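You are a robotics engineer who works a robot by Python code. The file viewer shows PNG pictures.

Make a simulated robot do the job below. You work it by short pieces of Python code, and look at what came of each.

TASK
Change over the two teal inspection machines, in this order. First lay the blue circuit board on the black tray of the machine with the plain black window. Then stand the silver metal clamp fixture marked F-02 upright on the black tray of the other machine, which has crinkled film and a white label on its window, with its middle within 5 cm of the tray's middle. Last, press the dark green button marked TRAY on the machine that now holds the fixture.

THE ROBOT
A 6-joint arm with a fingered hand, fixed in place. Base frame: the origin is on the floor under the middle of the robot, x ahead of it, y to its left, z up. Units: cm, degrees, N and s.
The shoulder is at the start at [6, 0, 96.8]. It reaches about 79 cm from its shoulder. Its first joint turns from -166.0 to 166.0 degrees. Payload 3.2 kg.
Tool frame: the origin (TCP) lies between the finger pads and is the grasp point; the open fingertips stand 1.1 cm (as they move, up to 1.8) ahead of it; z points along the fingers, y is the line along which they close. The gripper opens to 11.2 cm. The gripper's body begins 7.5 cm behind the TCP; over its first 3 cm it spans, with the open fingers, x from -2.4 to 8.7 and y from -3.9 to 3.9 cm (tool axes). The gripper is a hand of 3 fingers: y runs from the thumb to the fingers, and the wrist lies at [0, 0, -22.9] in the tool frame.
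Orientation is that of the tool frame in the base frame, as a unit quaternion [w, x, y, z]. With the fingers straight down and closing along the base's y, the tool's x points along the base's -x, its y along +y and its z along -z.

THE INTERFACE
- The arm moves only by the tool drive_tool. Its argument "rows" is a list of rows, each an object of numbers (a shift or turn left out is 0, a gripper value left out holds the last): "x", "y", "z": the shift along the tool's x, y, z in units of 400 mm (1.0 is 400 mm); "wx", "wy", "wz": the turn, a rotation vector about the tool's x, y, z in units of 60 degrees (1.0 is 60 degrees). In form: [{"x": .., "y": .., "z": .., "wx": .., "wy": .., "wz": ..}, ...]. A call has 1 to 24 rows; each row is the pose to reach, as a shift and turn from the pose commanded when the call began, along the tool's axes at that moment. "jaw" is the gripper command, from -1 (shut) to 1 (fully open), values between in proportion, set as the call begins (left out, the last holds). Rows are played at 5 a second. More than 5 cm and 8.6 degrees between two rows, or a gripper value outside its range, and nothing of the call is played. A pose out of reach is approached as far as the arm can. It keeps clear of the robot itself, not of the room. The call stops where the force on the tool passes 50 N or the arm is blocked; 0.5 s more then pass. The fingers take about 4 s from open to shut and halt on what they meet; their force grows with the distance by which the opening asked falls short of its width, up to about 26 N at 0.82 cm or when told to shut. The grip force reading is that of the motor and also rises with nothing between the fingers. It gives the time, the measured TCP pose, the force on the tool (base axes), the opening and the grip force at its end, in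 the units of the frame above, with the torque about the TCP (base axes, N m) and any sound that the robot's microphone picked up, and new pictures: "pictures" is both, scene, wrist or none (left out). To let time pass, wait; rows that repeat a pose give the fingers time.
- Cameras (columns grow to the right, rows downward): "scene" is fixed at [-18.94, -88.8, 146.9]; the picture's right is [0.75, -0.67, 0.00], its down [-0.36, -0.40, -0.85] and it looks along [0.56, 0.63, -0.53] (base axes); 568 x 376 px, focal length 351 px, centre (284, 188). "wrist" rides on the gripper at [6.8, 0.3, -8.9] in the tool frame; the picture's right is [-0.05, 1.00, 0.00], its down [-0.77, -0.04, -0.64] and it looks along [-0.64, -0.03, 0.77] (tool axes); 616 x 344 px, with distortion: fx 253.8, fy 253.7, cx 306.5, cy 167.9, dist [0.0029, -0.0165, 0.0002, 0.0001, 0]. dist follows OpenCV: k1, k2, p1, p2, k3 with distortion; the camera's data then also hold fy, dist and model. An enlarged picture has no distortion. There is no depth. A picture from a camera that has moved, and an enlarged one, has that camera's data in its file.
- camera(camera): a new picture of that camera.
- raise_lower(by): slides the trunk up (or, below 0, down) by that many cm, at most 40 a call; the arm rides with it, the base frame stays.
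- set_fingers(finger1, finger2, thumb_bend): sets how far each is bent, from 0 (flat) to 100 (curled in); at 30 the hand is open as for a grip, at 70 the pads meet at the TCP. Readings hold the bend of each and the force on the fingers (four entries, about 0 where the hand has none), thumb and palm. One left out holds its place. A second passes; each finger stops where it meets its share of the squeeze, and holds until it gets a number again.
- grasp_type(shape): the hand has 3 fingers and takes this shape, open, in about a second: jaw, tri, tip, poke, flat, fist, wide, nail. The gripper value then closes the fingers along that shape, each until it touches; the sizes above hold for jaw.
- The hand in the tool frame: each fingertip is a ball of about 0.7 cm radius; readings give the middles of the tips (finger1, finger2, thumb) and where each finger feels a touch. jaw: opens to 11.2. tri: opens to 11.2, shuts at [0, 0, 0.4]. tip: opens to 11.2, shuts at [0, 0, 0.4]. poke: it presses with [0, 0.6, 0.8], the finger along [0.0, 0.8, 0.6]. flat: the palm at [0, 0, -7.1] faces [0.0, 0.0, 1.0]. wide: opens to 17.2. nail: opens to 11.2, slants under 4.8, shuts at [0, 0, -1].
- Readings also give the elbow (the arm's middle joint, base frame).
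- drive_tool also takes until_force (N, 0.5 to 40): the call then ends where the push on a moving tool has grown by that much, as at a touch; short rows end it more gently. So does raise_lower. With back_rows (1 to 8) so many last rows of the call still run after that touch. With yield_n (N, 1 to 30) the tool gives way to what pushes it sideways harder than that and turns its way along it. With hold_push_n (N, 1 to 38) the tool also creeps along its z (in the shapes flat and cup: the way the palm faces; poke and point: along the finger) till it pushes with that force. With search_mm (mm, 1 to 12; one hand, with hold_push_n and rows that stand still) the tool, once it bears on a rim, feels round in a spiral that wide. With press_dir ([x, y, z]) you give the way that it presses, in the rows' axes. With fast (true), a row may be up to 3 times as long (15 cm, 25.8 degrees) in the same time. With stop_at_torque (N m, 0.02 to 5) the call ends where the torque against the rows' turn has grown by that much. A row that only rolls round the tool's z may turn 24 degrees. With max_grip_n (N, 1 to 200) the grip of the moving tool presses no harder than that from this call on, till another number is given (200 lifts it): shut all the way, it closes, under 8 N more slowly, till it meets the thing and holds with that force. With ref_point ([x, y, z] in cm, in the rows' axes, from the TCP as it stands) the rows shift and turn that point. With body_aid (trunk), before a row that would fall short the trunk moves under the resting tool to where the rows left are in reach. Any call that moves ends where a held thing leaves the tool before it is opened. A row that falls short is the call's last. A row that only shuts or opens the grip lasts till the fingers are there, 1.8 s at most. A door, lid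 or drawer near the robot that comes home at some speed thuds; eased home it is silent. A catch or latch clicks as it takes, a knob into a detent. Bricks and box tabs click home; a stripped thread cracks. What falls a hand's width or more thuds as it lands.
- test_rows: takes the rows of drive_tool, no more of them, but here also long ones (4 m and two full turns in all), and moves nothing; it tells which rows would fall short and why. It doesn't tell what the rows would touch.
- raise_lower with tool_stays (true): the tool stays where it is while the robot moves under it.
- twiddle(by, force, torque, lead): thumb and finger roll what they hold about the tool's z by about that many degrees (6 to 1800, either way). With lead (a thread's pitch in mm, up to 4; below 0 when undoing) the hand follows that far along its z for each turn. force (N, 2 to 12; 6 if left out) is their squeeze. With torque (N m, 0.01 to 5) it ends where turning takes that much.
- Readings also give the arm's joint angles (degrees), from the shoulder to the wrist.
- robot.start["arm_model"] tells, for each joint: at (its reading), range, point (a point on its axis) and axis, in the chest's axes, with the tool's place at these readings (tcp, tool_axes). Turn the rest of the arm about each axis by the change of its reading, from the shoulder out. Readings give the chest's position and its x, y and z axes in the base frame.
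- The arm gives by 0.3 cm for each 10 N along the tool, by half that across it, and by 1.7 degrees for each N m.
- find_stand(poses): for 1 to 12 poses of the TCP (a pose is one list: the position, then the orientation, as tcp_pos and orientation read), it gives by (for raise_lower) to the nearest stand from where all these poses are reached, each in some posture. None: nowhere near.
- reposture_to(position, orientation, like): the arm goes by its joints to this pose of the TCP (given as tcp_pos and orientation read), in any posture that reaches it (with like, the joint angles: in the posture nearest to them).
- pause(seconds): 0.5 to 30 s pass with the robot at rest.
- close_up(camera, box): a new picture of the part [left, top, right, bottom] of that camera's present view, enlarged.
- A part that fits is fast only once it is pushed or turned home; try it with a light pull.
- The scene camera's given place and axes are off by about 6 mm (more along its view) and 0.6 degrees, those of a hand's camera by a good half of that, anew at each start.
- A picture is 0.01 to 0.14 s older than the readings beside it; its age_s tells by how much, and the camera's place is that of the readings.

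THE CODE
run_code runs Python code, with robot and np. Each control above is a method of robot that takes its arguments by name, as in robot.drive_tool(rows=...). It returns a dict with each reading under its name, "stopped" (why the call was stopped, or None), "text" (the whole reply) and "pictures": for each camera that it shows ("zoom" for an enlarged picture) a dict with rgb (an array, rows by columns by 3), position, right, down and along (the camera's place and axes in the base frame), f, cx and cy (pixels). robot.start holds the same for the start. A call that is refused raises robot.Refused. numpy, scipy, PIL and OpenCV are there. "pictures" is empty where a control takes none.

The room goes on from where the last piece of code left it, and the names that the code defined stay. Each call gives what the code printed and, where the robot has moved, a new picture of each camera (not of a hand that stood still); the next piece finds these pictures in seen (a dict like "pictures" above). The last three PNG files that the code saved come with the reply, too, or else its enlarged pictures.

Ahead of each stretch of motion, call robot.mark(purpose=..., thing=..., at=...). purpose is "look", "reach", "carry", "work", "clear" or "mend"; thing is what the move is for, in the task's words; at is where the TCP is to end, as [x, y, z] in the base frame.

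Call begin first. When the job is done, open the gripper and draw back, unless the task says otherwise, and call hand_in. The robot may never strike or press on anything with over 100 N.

Request:
begin()

```text
The code runs in /workdir/runs/start0.
time_s: 0.0
tcp_pos: [29.93, 27.01, 115.12]
orientation: [0.0, 0.0, 1.0, 0.001]
contact_force: [0.3, 0.4, 0.3]
ft_torque: [0.03, 0.0, -0.01]
finger_gap: 11.2
grip_force: 0.0
shape: jaw
bend: [30.0, 30.0, 30.0]
finger forces: [0.0, 0.1, 0.0, 0.1, 0.0, 0.1]
fingertips: [[0.98, 6.19, 0.52], [-1.05, 6.15, 0.49], [0.08, -6.3, 0.41]]
joint angles: [-48.7, 22.9, 0.0, 38.9, -74.1, 163.9, -115.4]
elbow: [15.47, 11.11, 122.59]
trunk travel left (down, up): [-45.1, 13.9]
chest position: [-0.07, 0.06, 96.76]
chest axes: [[1.0, 0.0004, 0.0], [-0.0004, 1.0, -0.0001], [0.0, 0.0001, 1.0]]
at 0 s; pictures: scene, wrist
```

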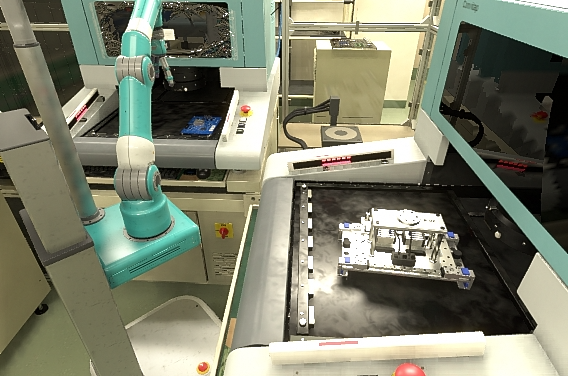

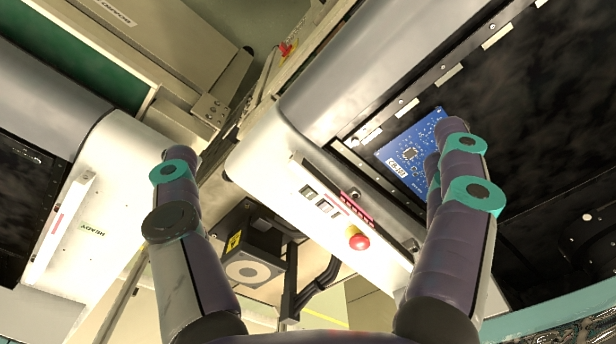

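```python
import json
from PIL import Image
print(robot.start.keys())
print(robot.start['arm_model'])
for k,v in robot.start['pictures'].items():
    print(k,{a:b for a,b in v.items() if a!='rgb'})
P0=robot.start['pictures']
Image.fromarray(P0['scene']['rgb']).resize((1704,1128),Image.LANCZOS).save('s0.png')
Image.fromarray(P0['wrist']['rgb']).resize((1848,1032),Image.LANCZOS).save('w0.png')
```

```text
dict_keys(['stopped', 'text', 'time_s', 'tcp_pos', 'orientation', 'contact_force', 'ft_torque', 'finger_gap', 'grip_force', 'shape', 'bend', 'finger forces', 'fingertips', 'joint angles', 'elbow', 'trunk travel left (down, up)', 'chest position', 'chest axes', 'pictures', 'arm_model'])
{'at': [-48.72, 22.89, 0.0, 38.94, -74.11, 163.86, -115.4], 'range': [[-164.0, 164.0], [-84.0, 118.0], [0.0, 0.0], [2.0, 147.0], [-164.0, 164.0], [-164.0, 164.0], [-172.0, 172.0]], 'point': [[6.0, -0.01, -15.22], [6.0, -0.01, 0.01], [8.28, 2.58, 8.18], [15.66, 10.98, 25.94], [19.46, 15.31, 32.87], [29.79, 27.08, 41.26], [29.8, 27.1, 34.26]], 'axis': [[0.0, 0.0001, -1.0], [-0.7515, 0.6597, 0.0001], [0.0, 0.0, 0.0], [-0.7515, 0.6597, 0.0001], [0.5816, 0.6625, 0.4721], [0.372, 0.7833, -0.4981], [0.0006, 0.0024, -1.0]], 'slides': [False, False, False, False, False, False, False], 'tcp': [29.81, 27.14, 18.38], 'tool_axes': [[-1.0, 0.0004, -0.0006], [0.0004, 1.0, 0.0024], [0.0006, 0.0024, -1.0]]}
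scene {'position': array([-18.94, -88.8 , 146.9 ]), 'right': array([ 0.7452, -0.6668,  0.    ]), 'down': array([-0.3557, -0.3975, -0.8458]), 'along': array([ 0.564 ,  0.6303, -0.5334]), 'f': 351.4, 'cx': 284.0, 'cy': 188.0, 'age_s': 0.018}
wrist {'position': array([ 23.  ,  27.4 , 124.16]), 'right': array([0.0476, 0.9989, 0.0016]), 'down': array([ 0.7701, -0.0377,  0.6368]), 'along': array([ 0.6362, -0.029 , -0.7711]), 'f': 253.8, 'cx': 306.5, 'cy': 167.9, 'fy': 253.7, 'dist': array([ 0.0029, -0.0165,  0.0002,  0.0001,  0.    ]), 'model': 'radial', 'age_s': 0.035}
at 0 s; pictures: s0.png, w0.png
```

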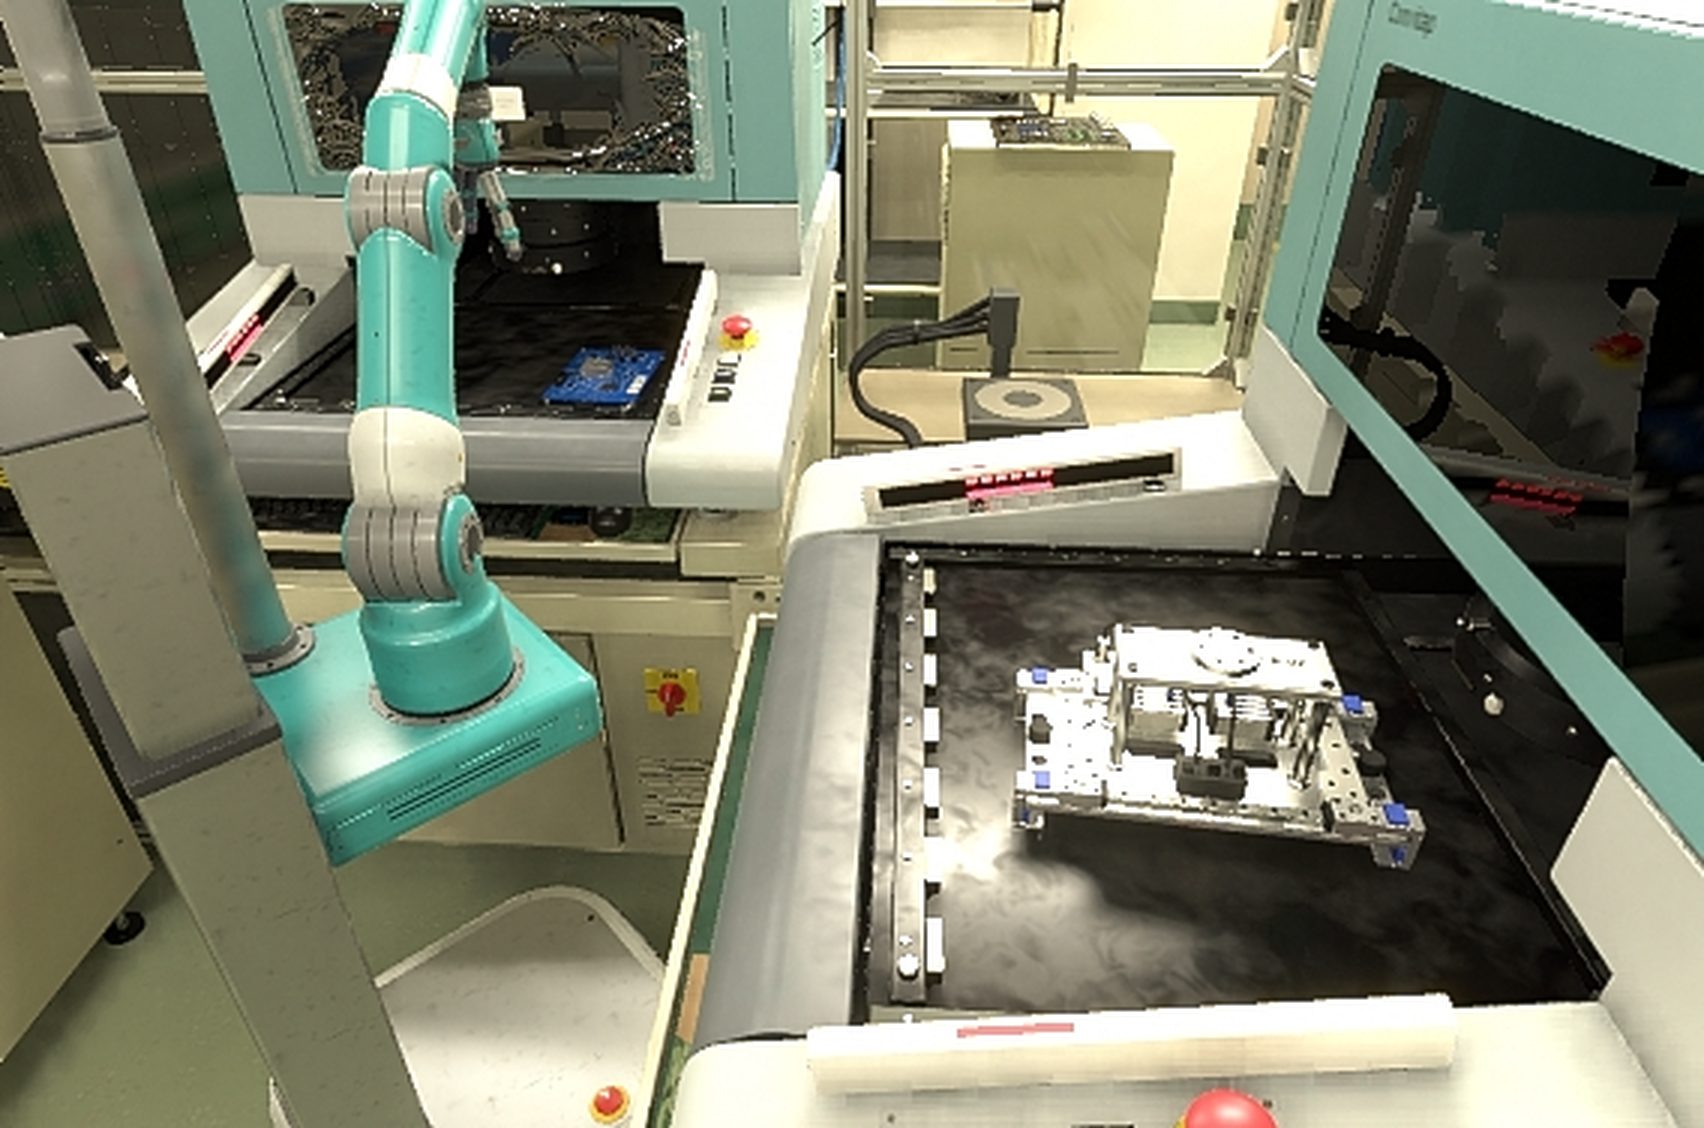

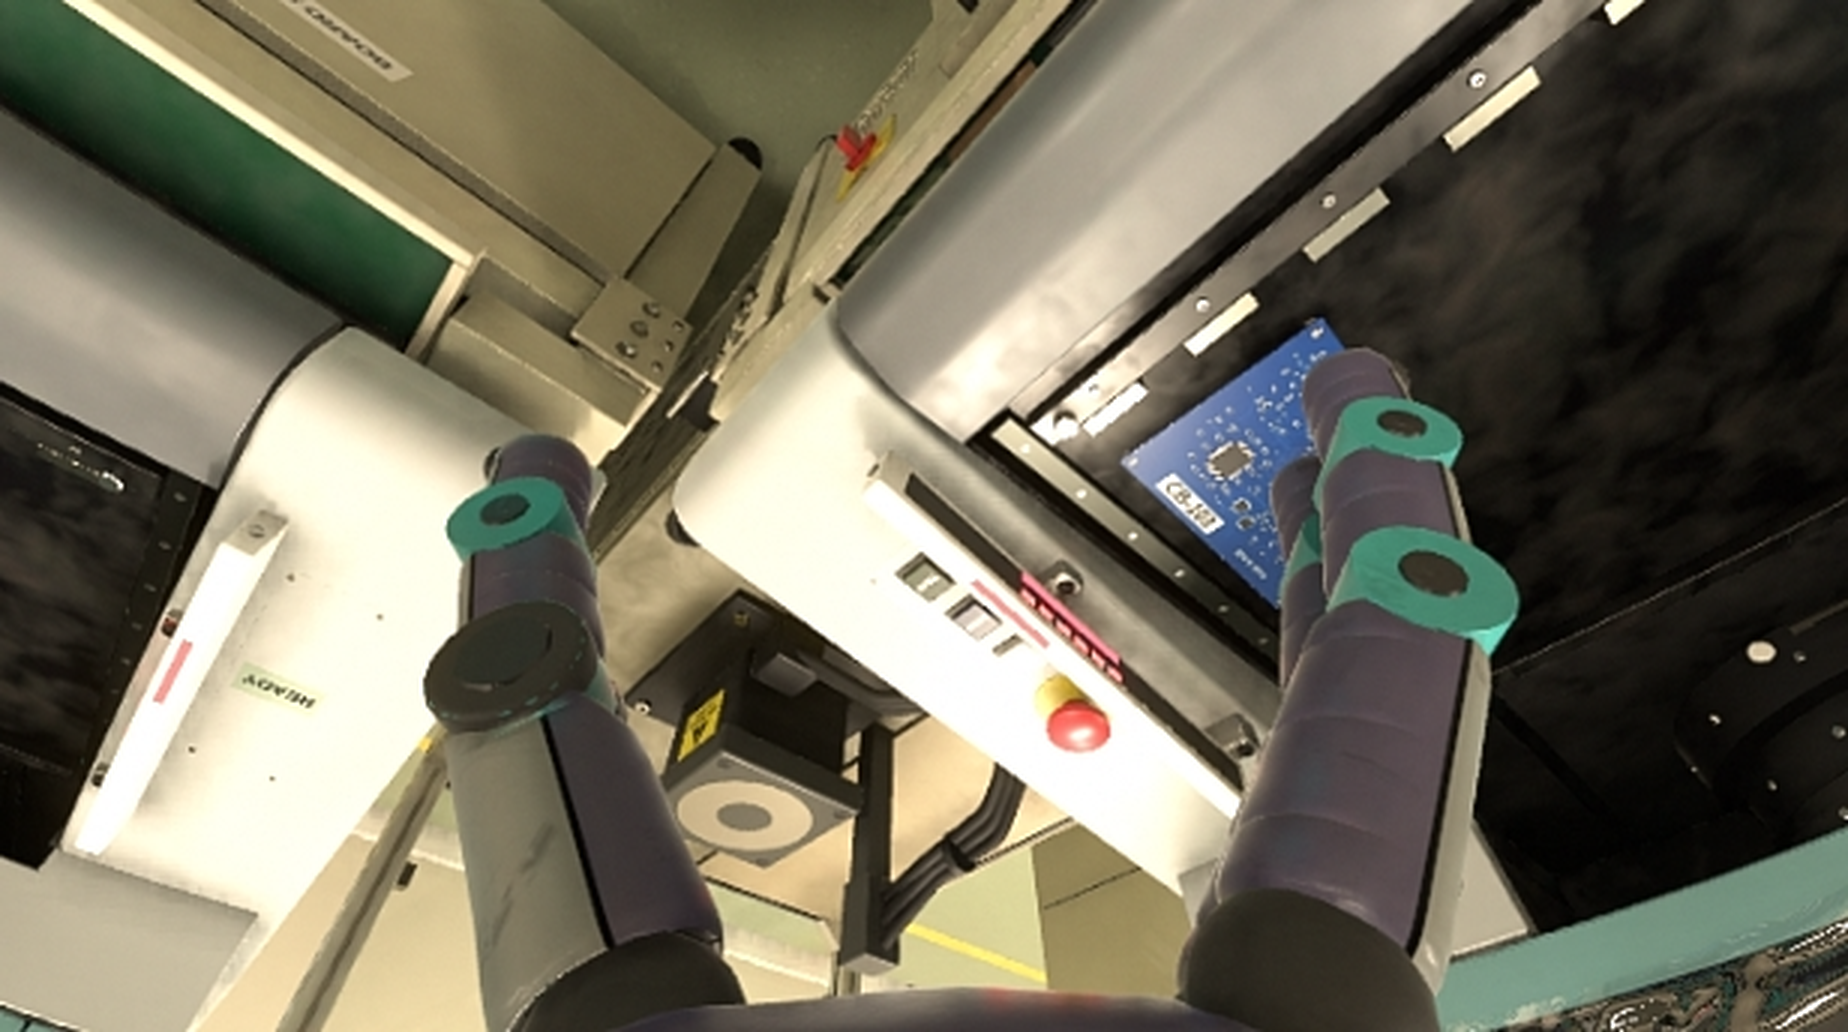

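```python
Z={}
def zoom(name,cam,box):
    r=robot.close_up(camera=cam,box=box)
    p=r['pictures']['zoom']; Z[name]=p
    print(name,p['rgb'].shape,{a:b for a,b in p.items() if a!='rgb'})
    return p
def save(p,fn,s=2):
    im=Image.fromarray(p['rgb']); im.resize((int(im.width*s),int(im.height*s)),Image.LANCZOS).save(fn)
save(zoom('sb','scene',[170,95,265,158]),'a.png')
save(zoom('sf','scene',[325,190,490,300]),'b.png')
save(zoom('wb','wrist',[340,90,480,215]),'c.png')
```

```text
sb (376, 568, 3) {'position': array([-18.94, -88.8 , 146.9 ]), 'right': array([ 0.7452, -0.6668,  0.    ]), 'down': array([-0.3557, -0.3975, -0.8458]), 'along': array([ 0.564 ,  0.6303, -0.5334]), 'f': 2097.1, 'cx': 680.9, 'cy': 555.0, 'age_s': 0.018}
sf (376, 568, 3) {'position': array([-18.94, -88.8 , 146.9 ]), 'right': array([ 0.7452, -0.6668,  0.    ]), 'down': array([-0.3557, -0.3975, -0.8458]), 'along': array([ 0.564 ,  0.6303, -0.5334]), 'f': 1201.1, 'cx': -138.1, 'cy': -6.8, 'age_s': 0.018}
wb (346, 616, 3) {'position': array([ 23.  ,  27.4 , 124.16]), 'right': array([0.0476, 0.9989, 0.0016]), 'down': array([ 0.7701, -0.0377,  0.6368]), 'along': array([ 0.6362, -0.029 , -0.7711]), 'f': 701.0, 'cx': 21.2, 'cy': 216.0, 'age_s': 0.035}
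at 0 s; pictures: a.png, b.png, c.png
```

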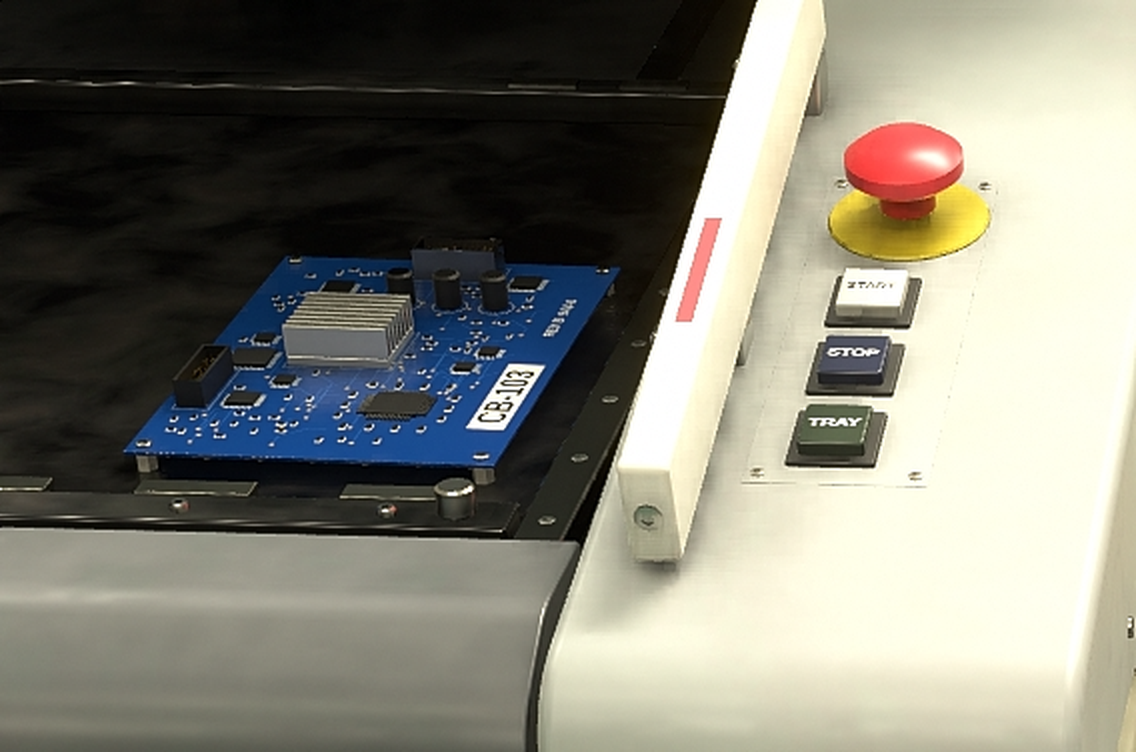

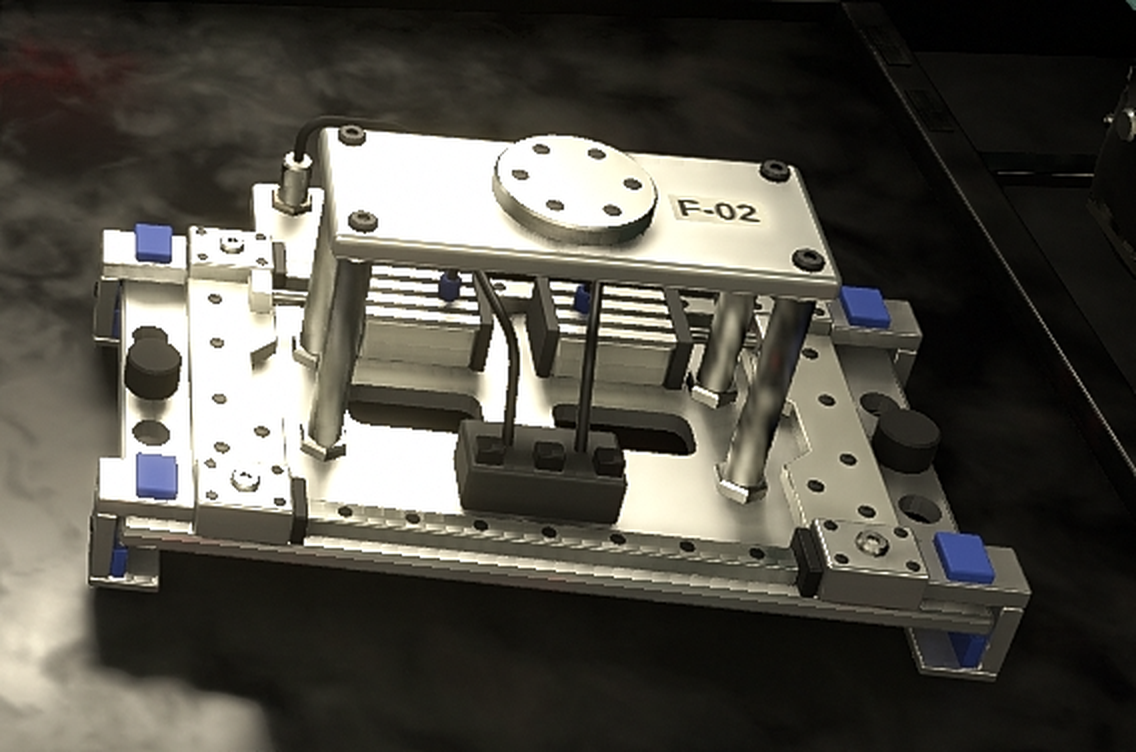

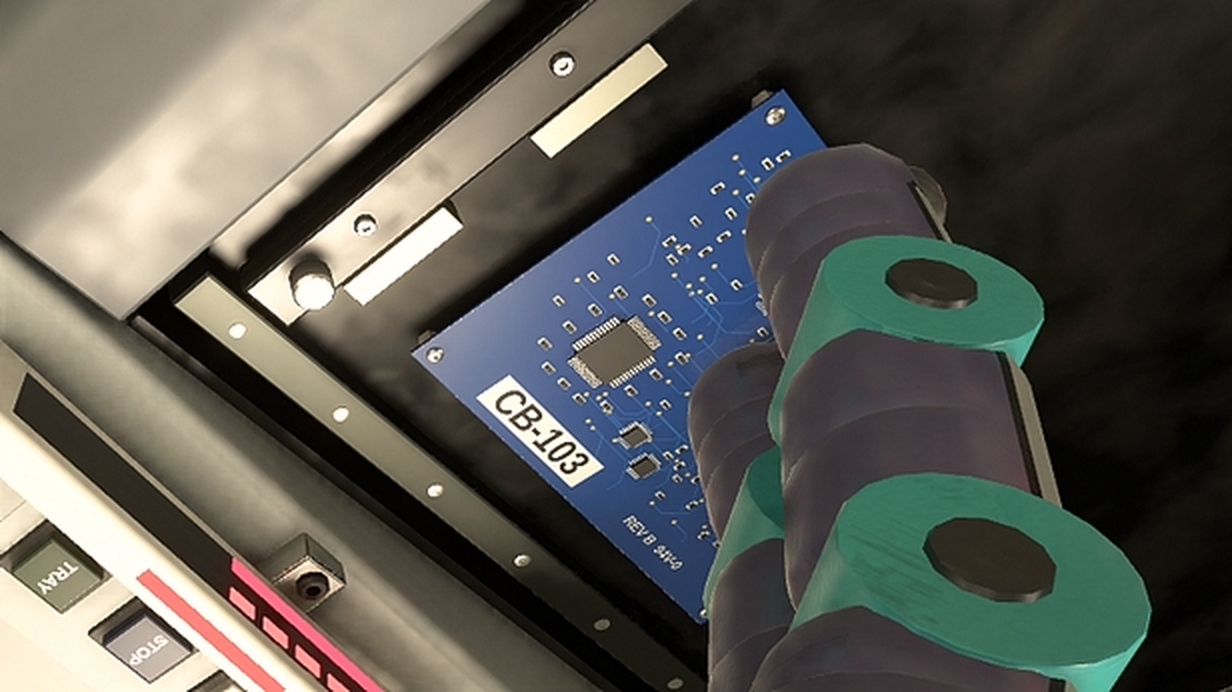

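```python
import cv2
from scipy.spatial.transform import Rotation as Rot, Slerp
np.set_printoptions(precision=2,suppress=True,linewidth=150)
def ray(p,u,v,s=1):
    u=u/s; v=v/s
    x=(u-p['cx'])/p['f']; y=(v-p['cy'])/p.get('fy',p['f'])
    if 'dist' in p and p['dist'] is not None:
        K=np.array([[p['f'],0,p['cx']],[0,p.get('fy',p['f']),p['cy']],[0,0,1]])
        x,y=cv2.undistortPoints(np.array([[[u,v]]],float),K,np.array(p['dist']))[0,0]
    d=np.array(p['right'])*x+np.array(p['down'])*y+np.array(p['along'])
    return np.array(p['position'],float),d/np.linalg.norm(d)
def onz(p,u,v,z,s=1):
    o,d=ray(p,u,v,s); return o+d*(z-o[2])/d[2]
def tri(*rs):
    A=np.zeros((3,3));b=np.zeros(3)
    for o,d in rs:
        M=np.eye(3)-np.outer(d,d);A+=M;b+=M@o
    x=np.linalg.solve(A,b)
    return x,[round(float(np.linalg.norm(np.cross(x-o,d))),2) for o,d in rs]
def proj(p,X):
    d=np.array(X,float)-p['position']
    x=d@p['right']/(d@p['along']); y=d@p['down']/(d@p['along'])
    if 'dist' in p:
        k=p['dist'];r2=x*x+y*y; f=1+k[0]*r2+k[1]*r2*r2; x*=f;y*=f
    return np.array([p['cx']+p['f']*x,p['cy']+p.get('fy',p['f'])*y])
pairs={'board FL':((123,452),(782,90)),'board FR':((501,467),(411,352)),'screw FL':((143,443),(775,116)),'screw FR':((481,456),(435,354)),'screw BR':((602,270),(704,611)),
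'chip':((397,402),(613,352)),'TRAY':((834,422),(56,574)),'STOP':((853,352),(147,650)),'knob':((455,487),(313,291)),'rs1':((387,510),(365,225)),'rs2':((179,505),(563,64)),
'rail1':((546,520),(237,330)),'rail2':((579,457),(340,414)),'rail3':((609,399),(434,490)),'rail4':((638,343),(521,560))}
for k,(a,b) in pairs.items():
    print(k,*tri(ray(Z['sb'],*a,2),ray(Z['wb'],*b,2)))
save(zoom('sA','scene',[60,40,290,192]),'a.png',2.5)
save(zoom('sB','scene',[260,150,568,360]),'b.png',2.5)
```

```text
board FL [43.02 48.93 84.88] [0.07, 0.07]
board FR [52.8  38.97 84.56] [0.1, 0.1]
screw FL [43.82 48.89 85.01] [0.06, 0.06]
screw FR [52.54 39.71 84.9 ] [0.0, 0.0]
screw BR [65.96 52.22 85.09] [0.03, 0.03]
chip [52.64 45.78 85.1 ] [0.02, 0.02]
TRAY [59.03 26.23 88.62] [0.06, 0.06]
STOP [62.28 29.45 89.42] [0.01, 0.01]
knob [48.74 34.99 86.34] [0.01, 0.01]
rs1 [46.86 36.63 85.48] [0.01, 0.01]
rs2 [41.58 41.91 85.5 ] [0.04, 0.04]
rail1 [50.97 32.77 85.16] [0.02, 0.02]
rail2 [54.8  36.57 85.23] [0.01, 0.01]
rail3 [58.6  40.38 85.26] [0.01, 0.01]
rail4 [62.43 44.23 85.31] [0.01, 0.01]
sA (376, 568, 3) {'position': array([-18.94, -88.8 , 146.9 ]), 'right': array([ 0.75, -0.67,  0.  ]), 'down': array([-0.36, -0.4 , -0.85]), 'along': array([ 0.56,  0.63, -0.53]), 'f': 867.7, 'cx': 553.2, 'cy': 365.8, 'age_s': 0.018}
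sB (376, 568, 3) {'position': array([-18.94, -88.8 , 146.9 ]), 'right': array([ 0.75, -0.67,  0.  ]), 'down': array([-0.36, -0.4 , -0.85]), 'along': array([ 0.56,  0.63, -0.53]), 'f': 629.1, 'cx': 59.5, 'cy': 68.0, 'age_s': 0.018}
at 0 s; pictures: a.png, b.png
```

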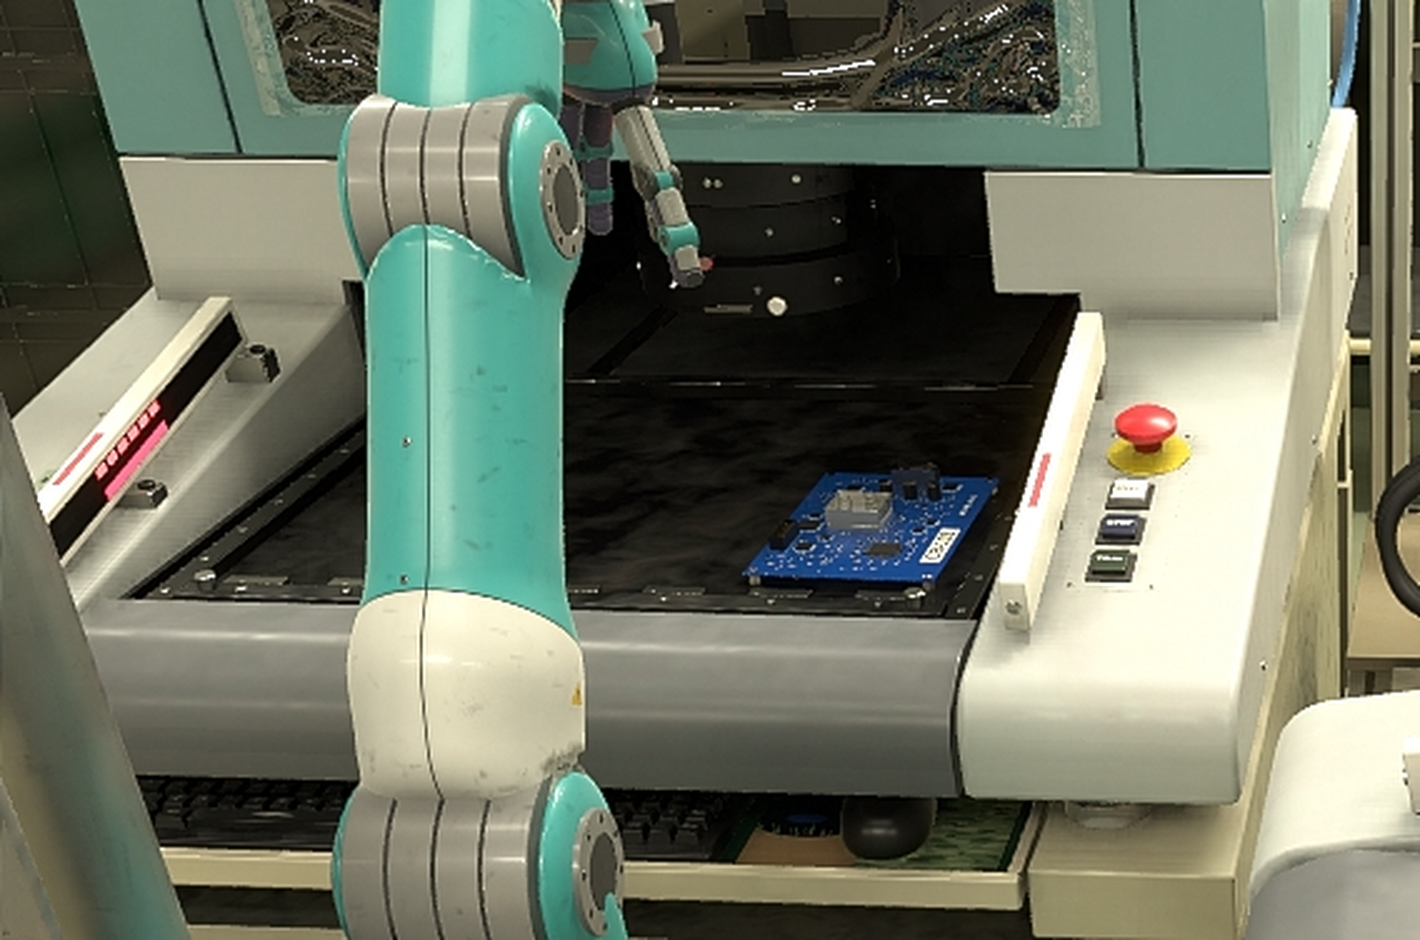

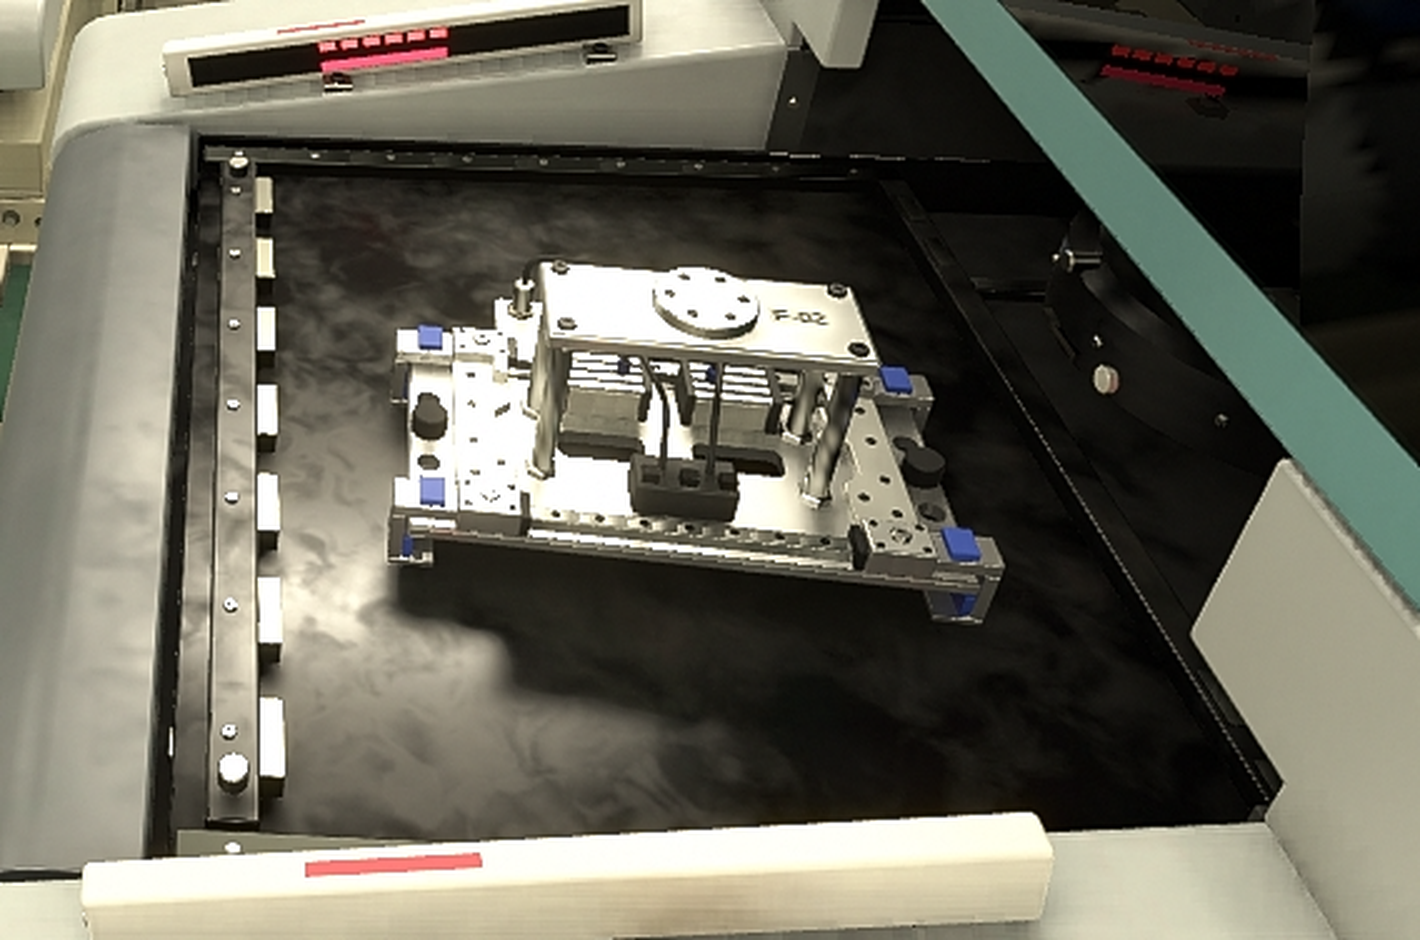

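```python
S2=np.sqrt(.5)
def ab(X): return np.array([(X[0]+X[1])*S2,(X[1]-X[0])*S2,X[2]])
def xyz(a,b,z): return np.array([(a-b)*S2,(a+b)*S2,z])
print('A')
for k,(u,v,z) in {'knobL':(204,575,86.3),'knobR':(915,593,86.3),'back R':(1030,388,85.2),'back M':(570,382,85.2),'back low':(800,397,84),'front L':(118,599,85.5),'front R':(975,620,85.5),'clamp':(785,590,85),'leftbar':(355,445,85),'leftbar2':(225,572,85)}.items():
    print(k,ab(onz(Z['sA'],u,v,z,2.5)))
print('board')
for k,(u,v,z) in {'FL':(123,452,84.85),'FR':(501,467,84.85),'BR':(621,267,84.85),'BL':(284,256,84.85),'hsFLb':(285,363,84.85),'hsFRb':(388,367,84.85),'hsBRb':(415,333,84.85),'foot':(148,472,83.85),'foot2':(484,484,83.85)}.items():
    print(k,ab(onz(Z['sb'],u,v,z,2)))
for z in (86.4,86.8,87.2):
  for k,(u,v) in {'hsFLt':(283,324),'hsFRt':(387,327),'hsBRt':(412,295),'hsBLt':(311,292)}.items():
    print(k,ab(onz(Z['sb'],u,v,z,2)))
print('B')
for k,(u,v,z) in {'knobL':(238,161,86.3),'knobR':(232,768,86.3),'s1':(236,190,85.5),'s2':(235,253,85.5),'s3':(234,324,85.5),'s4':(233,404,85.5),'s5':(232,497,85.5),'s6':(231,604,85.5),'s7':(229,731,85.5),'clampfar':(272,178,85),'clampnear':(285,778,85),'back far':(880,180,85),'back near':(1270,800,85),'far edge':(560,178,84),'near edge':(330,835,85.2)}.items():
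    print(k,ab(onz(Z['sB'],u,v,z,2.5)))
print('fixture')
for k,(u,v,z) in {'footL':(89,587,83.9),'footLr':(157,591,83.9),'footR':(996,681,83.9),'footRl':(921,676,83.9),'footFarL':(95,342,83.9)}.items():
    print(k,ab(onz(Z['sf'],u,v,z,2)))
save(zoom('sb2','scene',[180,108,225,140]),'a.png',2.5)
save(zoom('sf2','scene',[360,198,455,261]),'b.png',2.5)
save(zoom('wt','wrist',[285,165,385,255]),'c.png',2.5)
```

```text
A
knobL [59.47 40.39 86.3 ]
knobR [59.18 -9.8  86.3 ]
back R [105.23  -8.68  85.2 ]
back M [104.59  31.73  85.2 ]
back low [105.27  11.73  84.  ]
front L [56.92 45.37 85.5 ]
front R [ 56.77 -14.39  85.5 ]
clamp [62.09  0.28 85.  ]
leftbar [88.75 43.61 85.  ]
leftbar2 [62.99 41.09 85.  ]
board
FL [64.99  4.24 84.85]
FR [ 64.41 -10.    84.85]
BR [ 84.62 -10.27  84.85]
BL [85.08  3.77 84.85]
hsFLb [73.79  0.61 84.85]
hsFRb [73.61 -3.47 84.85]
hsBRb [77.11 -3.65 84.85]
foot [65.49  3.62 83.85]
foot2 [65.1  -9.1  83.85]
hsFLt [73.91  0.5  86.4 ]
hsFRt [73.82 -3.57 86.4 ]
hsBRt [77.17 -3.71 86.4 ]
hsBLt [77.26  0.32 86.4 ]
hsFLt [72.91  0.17 86.8 ]
hsFRt [72.83 -3.87 86.8 ]
hsBRt [76.15 -4.01 86.8 ]
hsBLt [76.25 -0.01 86.8 ]
hsFLt [71.92 -0.16 87.2 ]
hsFRt [71.84 -4.17 87.2 ]
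hsBRt [75.14 -4.31 87.2 ]
hsBLt [75.23 -0.34 87.2 ]
B
knobL [ 21.35 -50.5   86.3 ]
knobR [-30.47 -50.62  86.3 ]
s1 [ 18.69 -50.4   85.5 ]
s2 [ 10.86 -50.4   85.5 ]
s3 [  3.07 -50.41  85.5 ]
s4 [ -4.63 -50.42  85.5 ]
s5 [-12.41 -50.45  85.5 ]
s6 [-20.1  -50.48  85.5 ]
s7 [-27.85 -50.47  85.5 ]
clampfar [ 21.22 -53.03  85.  ]
clampnear [-29.89 -53.07  85.  ]
back far [ 23.41 -97.37  85.  ]
back near [-28.59 -97.43  85.  ]
far edge [ 23.98 -74.47  84.  ]
near edge [-32.86 -54.99  85.2 ]
fixture
footL [-15.31 -58.9   83.9 ]
footLr [-15.36 -61.27  83.9 ]
footR [-17.89 -89.11  83.9 ]
footRl [-17.81 -86.67  83.9 ]
footFarL [ -2.12 -60.09  83.9 ]
sb2 (376, 568, 3) {'position': array([-18.94, -88.8 , 146.9 ]), 'right': array([ 0.75, -0.67,  0.  ]), 'down': array([-0.36, -0.4 , -0.85]), 'along': array([ 0.56,  0.63, -0.53]), 'f': 4128.6, 'cx': 1241.6, 'cy': 940.0, 'age_s': 0.018}
sf2 (376, 568, 3) {'position': array([-18.94, -88.8 , 146.9 ]), 'right': array([ 0.75, -0.67,  0.  ]), 'down': array([-0.36, -0.4 , -0.85]), 'along': array([ 0.56,  0.63, -0.53]), 'f': 2097.1, 'cx': -453.1, 'cy': -59.7, 'age_s': 0.018}
wt (346, 616, 3) {'position': array([ 23.  ,  27.4 , 124.16]), 'right': array([0.05, 1.  , 0.  ]), 'down': array([ 0.77, -0.04,  0.64]), 'along': array([ 0.64, -0.03, -0.77]), 'f': 977.5, 'cx': 198.2, 'cy': 11.0, 'age_s': 0.035}
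at 0 s; pictures: a.png, b.png, c.png
```

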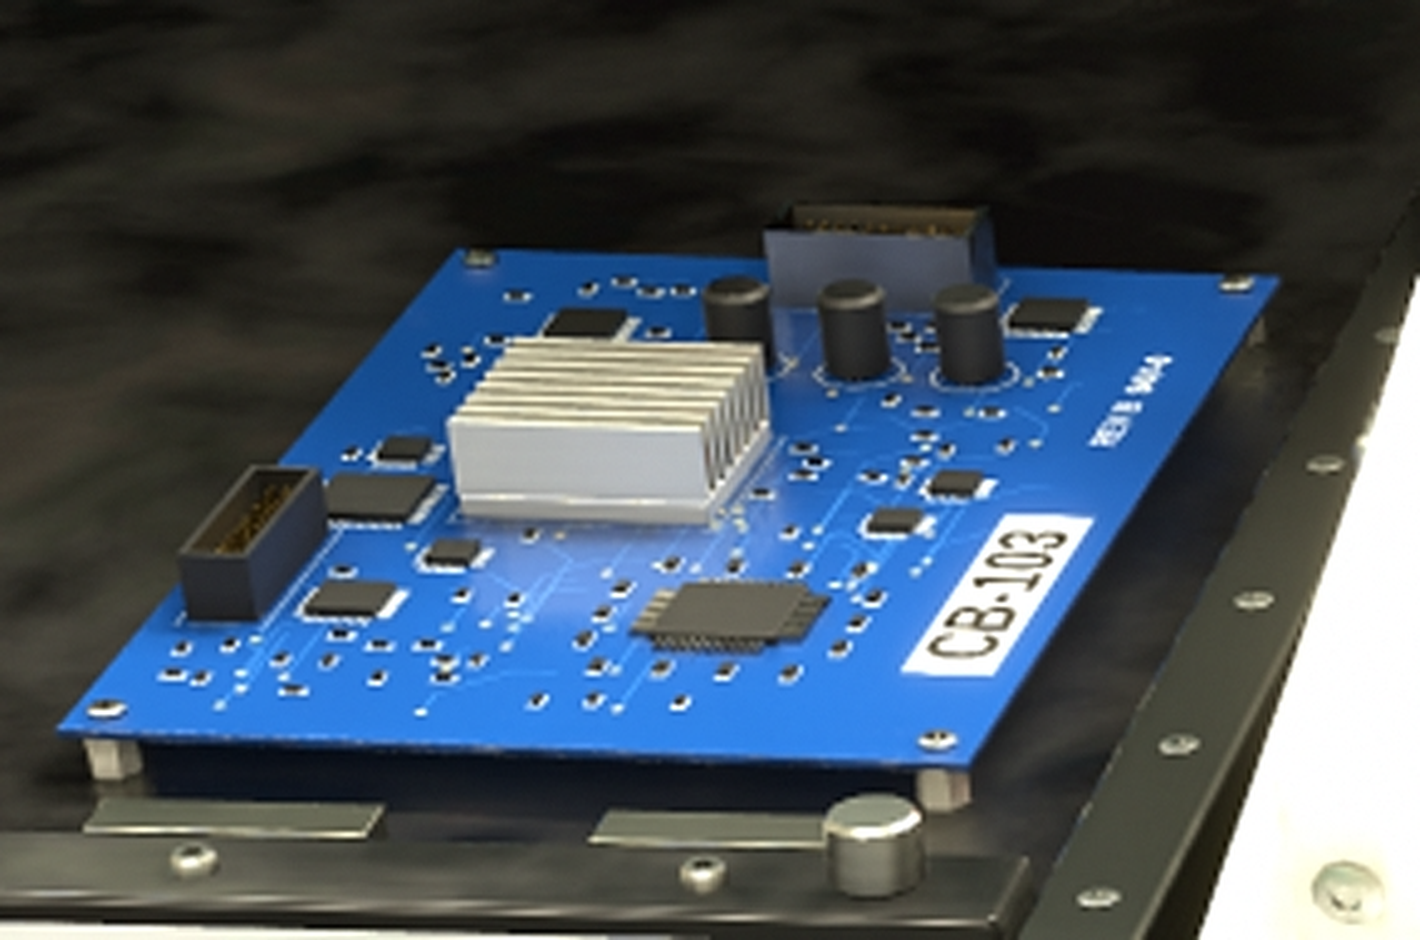

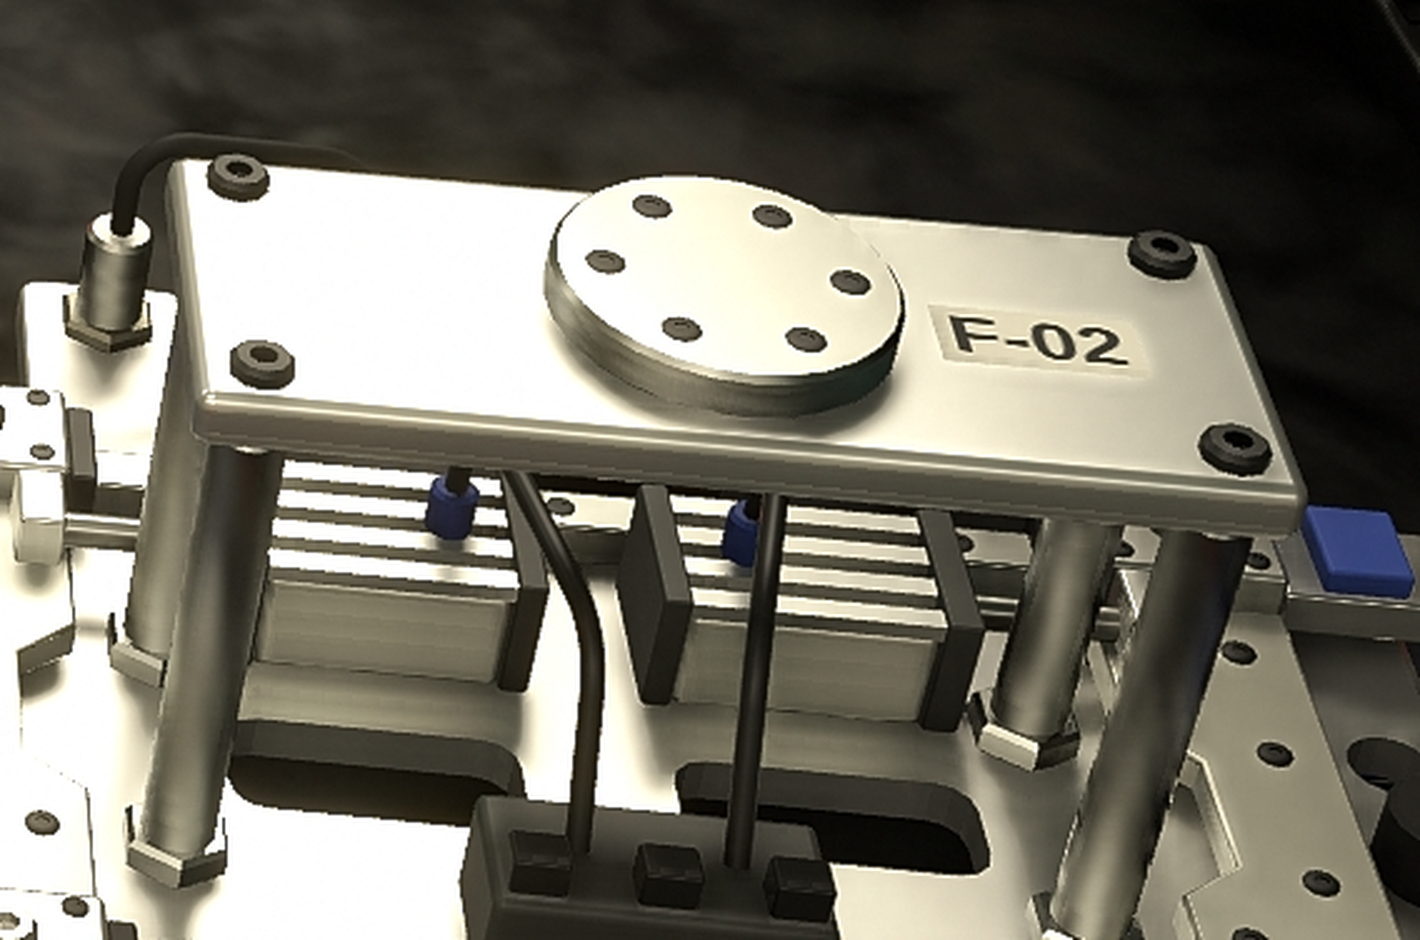

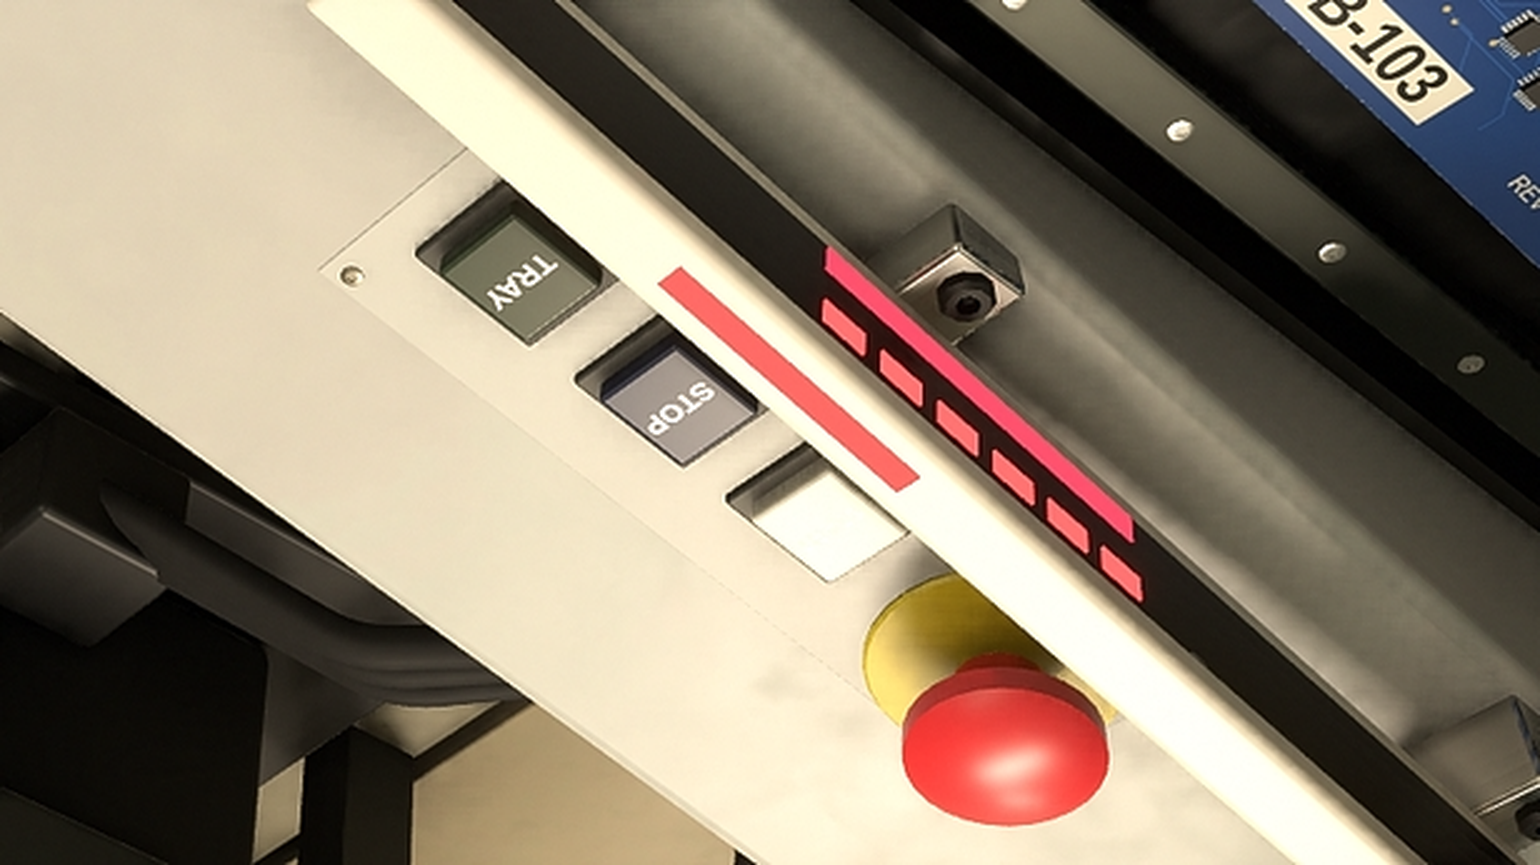

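```python
W0=P0['wrist'];S0=P0['scene']
def T(*r):
    x,e=tri(*r); return ab(x),e
print('hood corner',*T(ray(W0,1537,932,3),ray(Z['sA'],987,172,2.5)))
print('estop',*T(ray(Z['wt'],1006,765,2.5),ray(Z['sb'],904,143,2)))
print('curtain red front',*T(ray(Z['wt'],670,276,2.5),ray(Z['sb'],685,321,2)))
print('curtain red back',*T(ray(Z['wt'],908,485,2.5),ray(Z['sb'],714,218,2)))
print('TRAY',*T(ray(Z['wt'],523,280,2.5),ray(Z['sb'],834,422,2)))
print('plate screw',*T(ray(Z['wt'],351,275,2.5),ray(Z['sb'],915,476,2)))
print('B curtain red front',*T(ray(W0,187,643,3),ray(Z['sB'],278,31,2.5)))
print('B curtain red back',*T(ray(W0,160,702,3),ray(Z['sB'],364,21,2.5)))
AM=robot.start['arm_model']
q_at=np.array(AM['at']);PT=np.array(AM['point']);AX=np.array(AM['axis']);RNG=np.array(AM['range'])
R_at=np.array(AM['tool_axes']).T
def fk(q,h=96.76,links=False):
    R=np.eye(3);t=np.zeros(3);L=[]
    for i in range(7):
        L.append(R@PT[i]+t+[0,0,h])
        if i==2: continue
        Ri=Rot.from_rotvec(AX[i]/np.linalg.norm(AX[i])*np.radians(q[i]-q_at[i])).as_matrix()
        t=t+R@(PT[i]-Ri@PT[i]);R=R@Ri
    p=R@np.array(AM['tcp'])+t+[0,0,h]
    return (p,R@R_at,L) if links else (p,R@R_at)
from scipy.optimize import least_squares
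IDX=[0,1,3,4,5,6]
def ik(p,R,q0,h=96.76):
    def f(x):
        q=np.zeros(7);q[IDX]=x
        pp,RR=fk(q,h)
        return np.r_[pp-p,20*Rot.from_matrix(RR@R.T).as_rotvec()]
    lo=RNG[IDX,0].copy();lo[2]=14
    s=least_squares(f,np.clip(np.array(q0)[IDX],lo+.01,RNG[IDX,1]-.01),bounds=(lo,RNG[IDX,1]))
    q=np.zeros(7);q[IDX]=s.x
    return q,np.linalg.norm(s.fun)
def ori(az,pitch,roll=0):
    a=np.radians(az);t=np.radians(pitch)
    z=np.array([np.cos(a)*np.cos(t),np.sin(a)*np.cos(t),-np.sin(t)])
    x=np.array([np.cos(a)*np.sin(t),np.sin(a)*np.sin(t),np.cos(t)])
    return np.c_[x,np.cross(z,x),z]@Rot.from_euler('z',roll,degrees=True).as_matrix()
def q2R(q): return Rot.from_quat([q[1],q[2],q[3],q[0]]).as_matrix()
def R2q(R):
    q=Rot.from_matrix(R).as_quat(); return [float(q[3]),float(q[0]),float(q[1]),float(q[2])]
for pitch in (35,40,45,48):
    p=xyz(75,-1.6,86.8);R=ori(47,pitch)
    for q0 in ([-47,70,0,40,-80,60,60],[-47,70,0,40,80,-60,-60]):
        print(pitch,*ik(p,R,q0))
    print(robot.find_stand(poses=[list(map(float,p))+R2q(R)])['text'])
for pitch in (0,10,20,25,30):
  for Rr in (74,75,76,77,78):
    az=59.0;p=np.array([6+Rr*np.cos(np.radians(az)),Rr*np.sin(np.radians(az)),97]);R=ori(az,pitch)
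    print(pitch,Rr,robot.find_stand(poses=[list(map(float,p))+R2q(R)])['text'][:100].replace('\n',' '))
```

```text
hood corner [ 98.32  -8.33 105.03] [0.0, 0.0]
estop [ 75.13 -23.71  93.47] [0.16, 0.16]
curtain red front [ 59.58 -18.4   92.58] [0.02, 0.02]
curtain red back [ 65.8  -18.37  94.01] [0.02, 0.02]
TRAY [ 60.4  -23.2   88.61] [0.01, 0.01]
plate screw [ 58.33 -26.32  87.55] [0.0, 0.0]
B curtain red front [ 26.68 -53.14  94.26] [0.01, 0.01]
B curtain red back [ 26.8  -59.33  95.21] [0.03, 0.03]
35 [-47.2   59.73   0.    57.25  -3.57   9.26  89.03] 4.746640220522018e-12
35 [-47.88  59.32   0.    58.76 164.    -7.56 -69.84] 0.5340605051439707
by: 0.0
40 [-47.19  61.9    0.    49.14  -6.03  21.94  85.05] 3.486083203276908e-14
40 [-48.82  59.95   0.    55.19 164.   -15.53 -65.66] 1.4254747873945184
by: None
45 [-47.19  66.17   0.    36.98  -9.76  36.94  80.88] 8.786831524229864e-14
45 [-49.68  60.53   0.    52.41 164.   -22.05 -62.4 ] 2.4620985686771535
by: None
48 [-47.19  72.1    0.    22.75 -13.4   50.25  77.08] 1.0788759520115605e-10
48 [-50.14  60.81   0.    51.11 164.   -25.37 -60.82] 3.1360827682679315
by: None
0 74 by: 0.0
0 75 by: 0.0
0 76 by: 0.0
0 77 by: None
0 78 by: None
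10 74 by: 0.0
10 75 by: 0.0
10 76 by: None
10 77 by: None
10 78 by: None
20 74 by: 10.0
20 75 by: None
20 76 by: None
20 77 by: None
20 78 by: None
25 74 by: 10.0
25 75 by: None
25 76 by: None
25 77 by: None
25 78 by: None
30 74 by: None
30 75 by: None
30 76 by: None
30 77 by: None
30 78 by: None
at 0 s; pictures: scene, wrist
```

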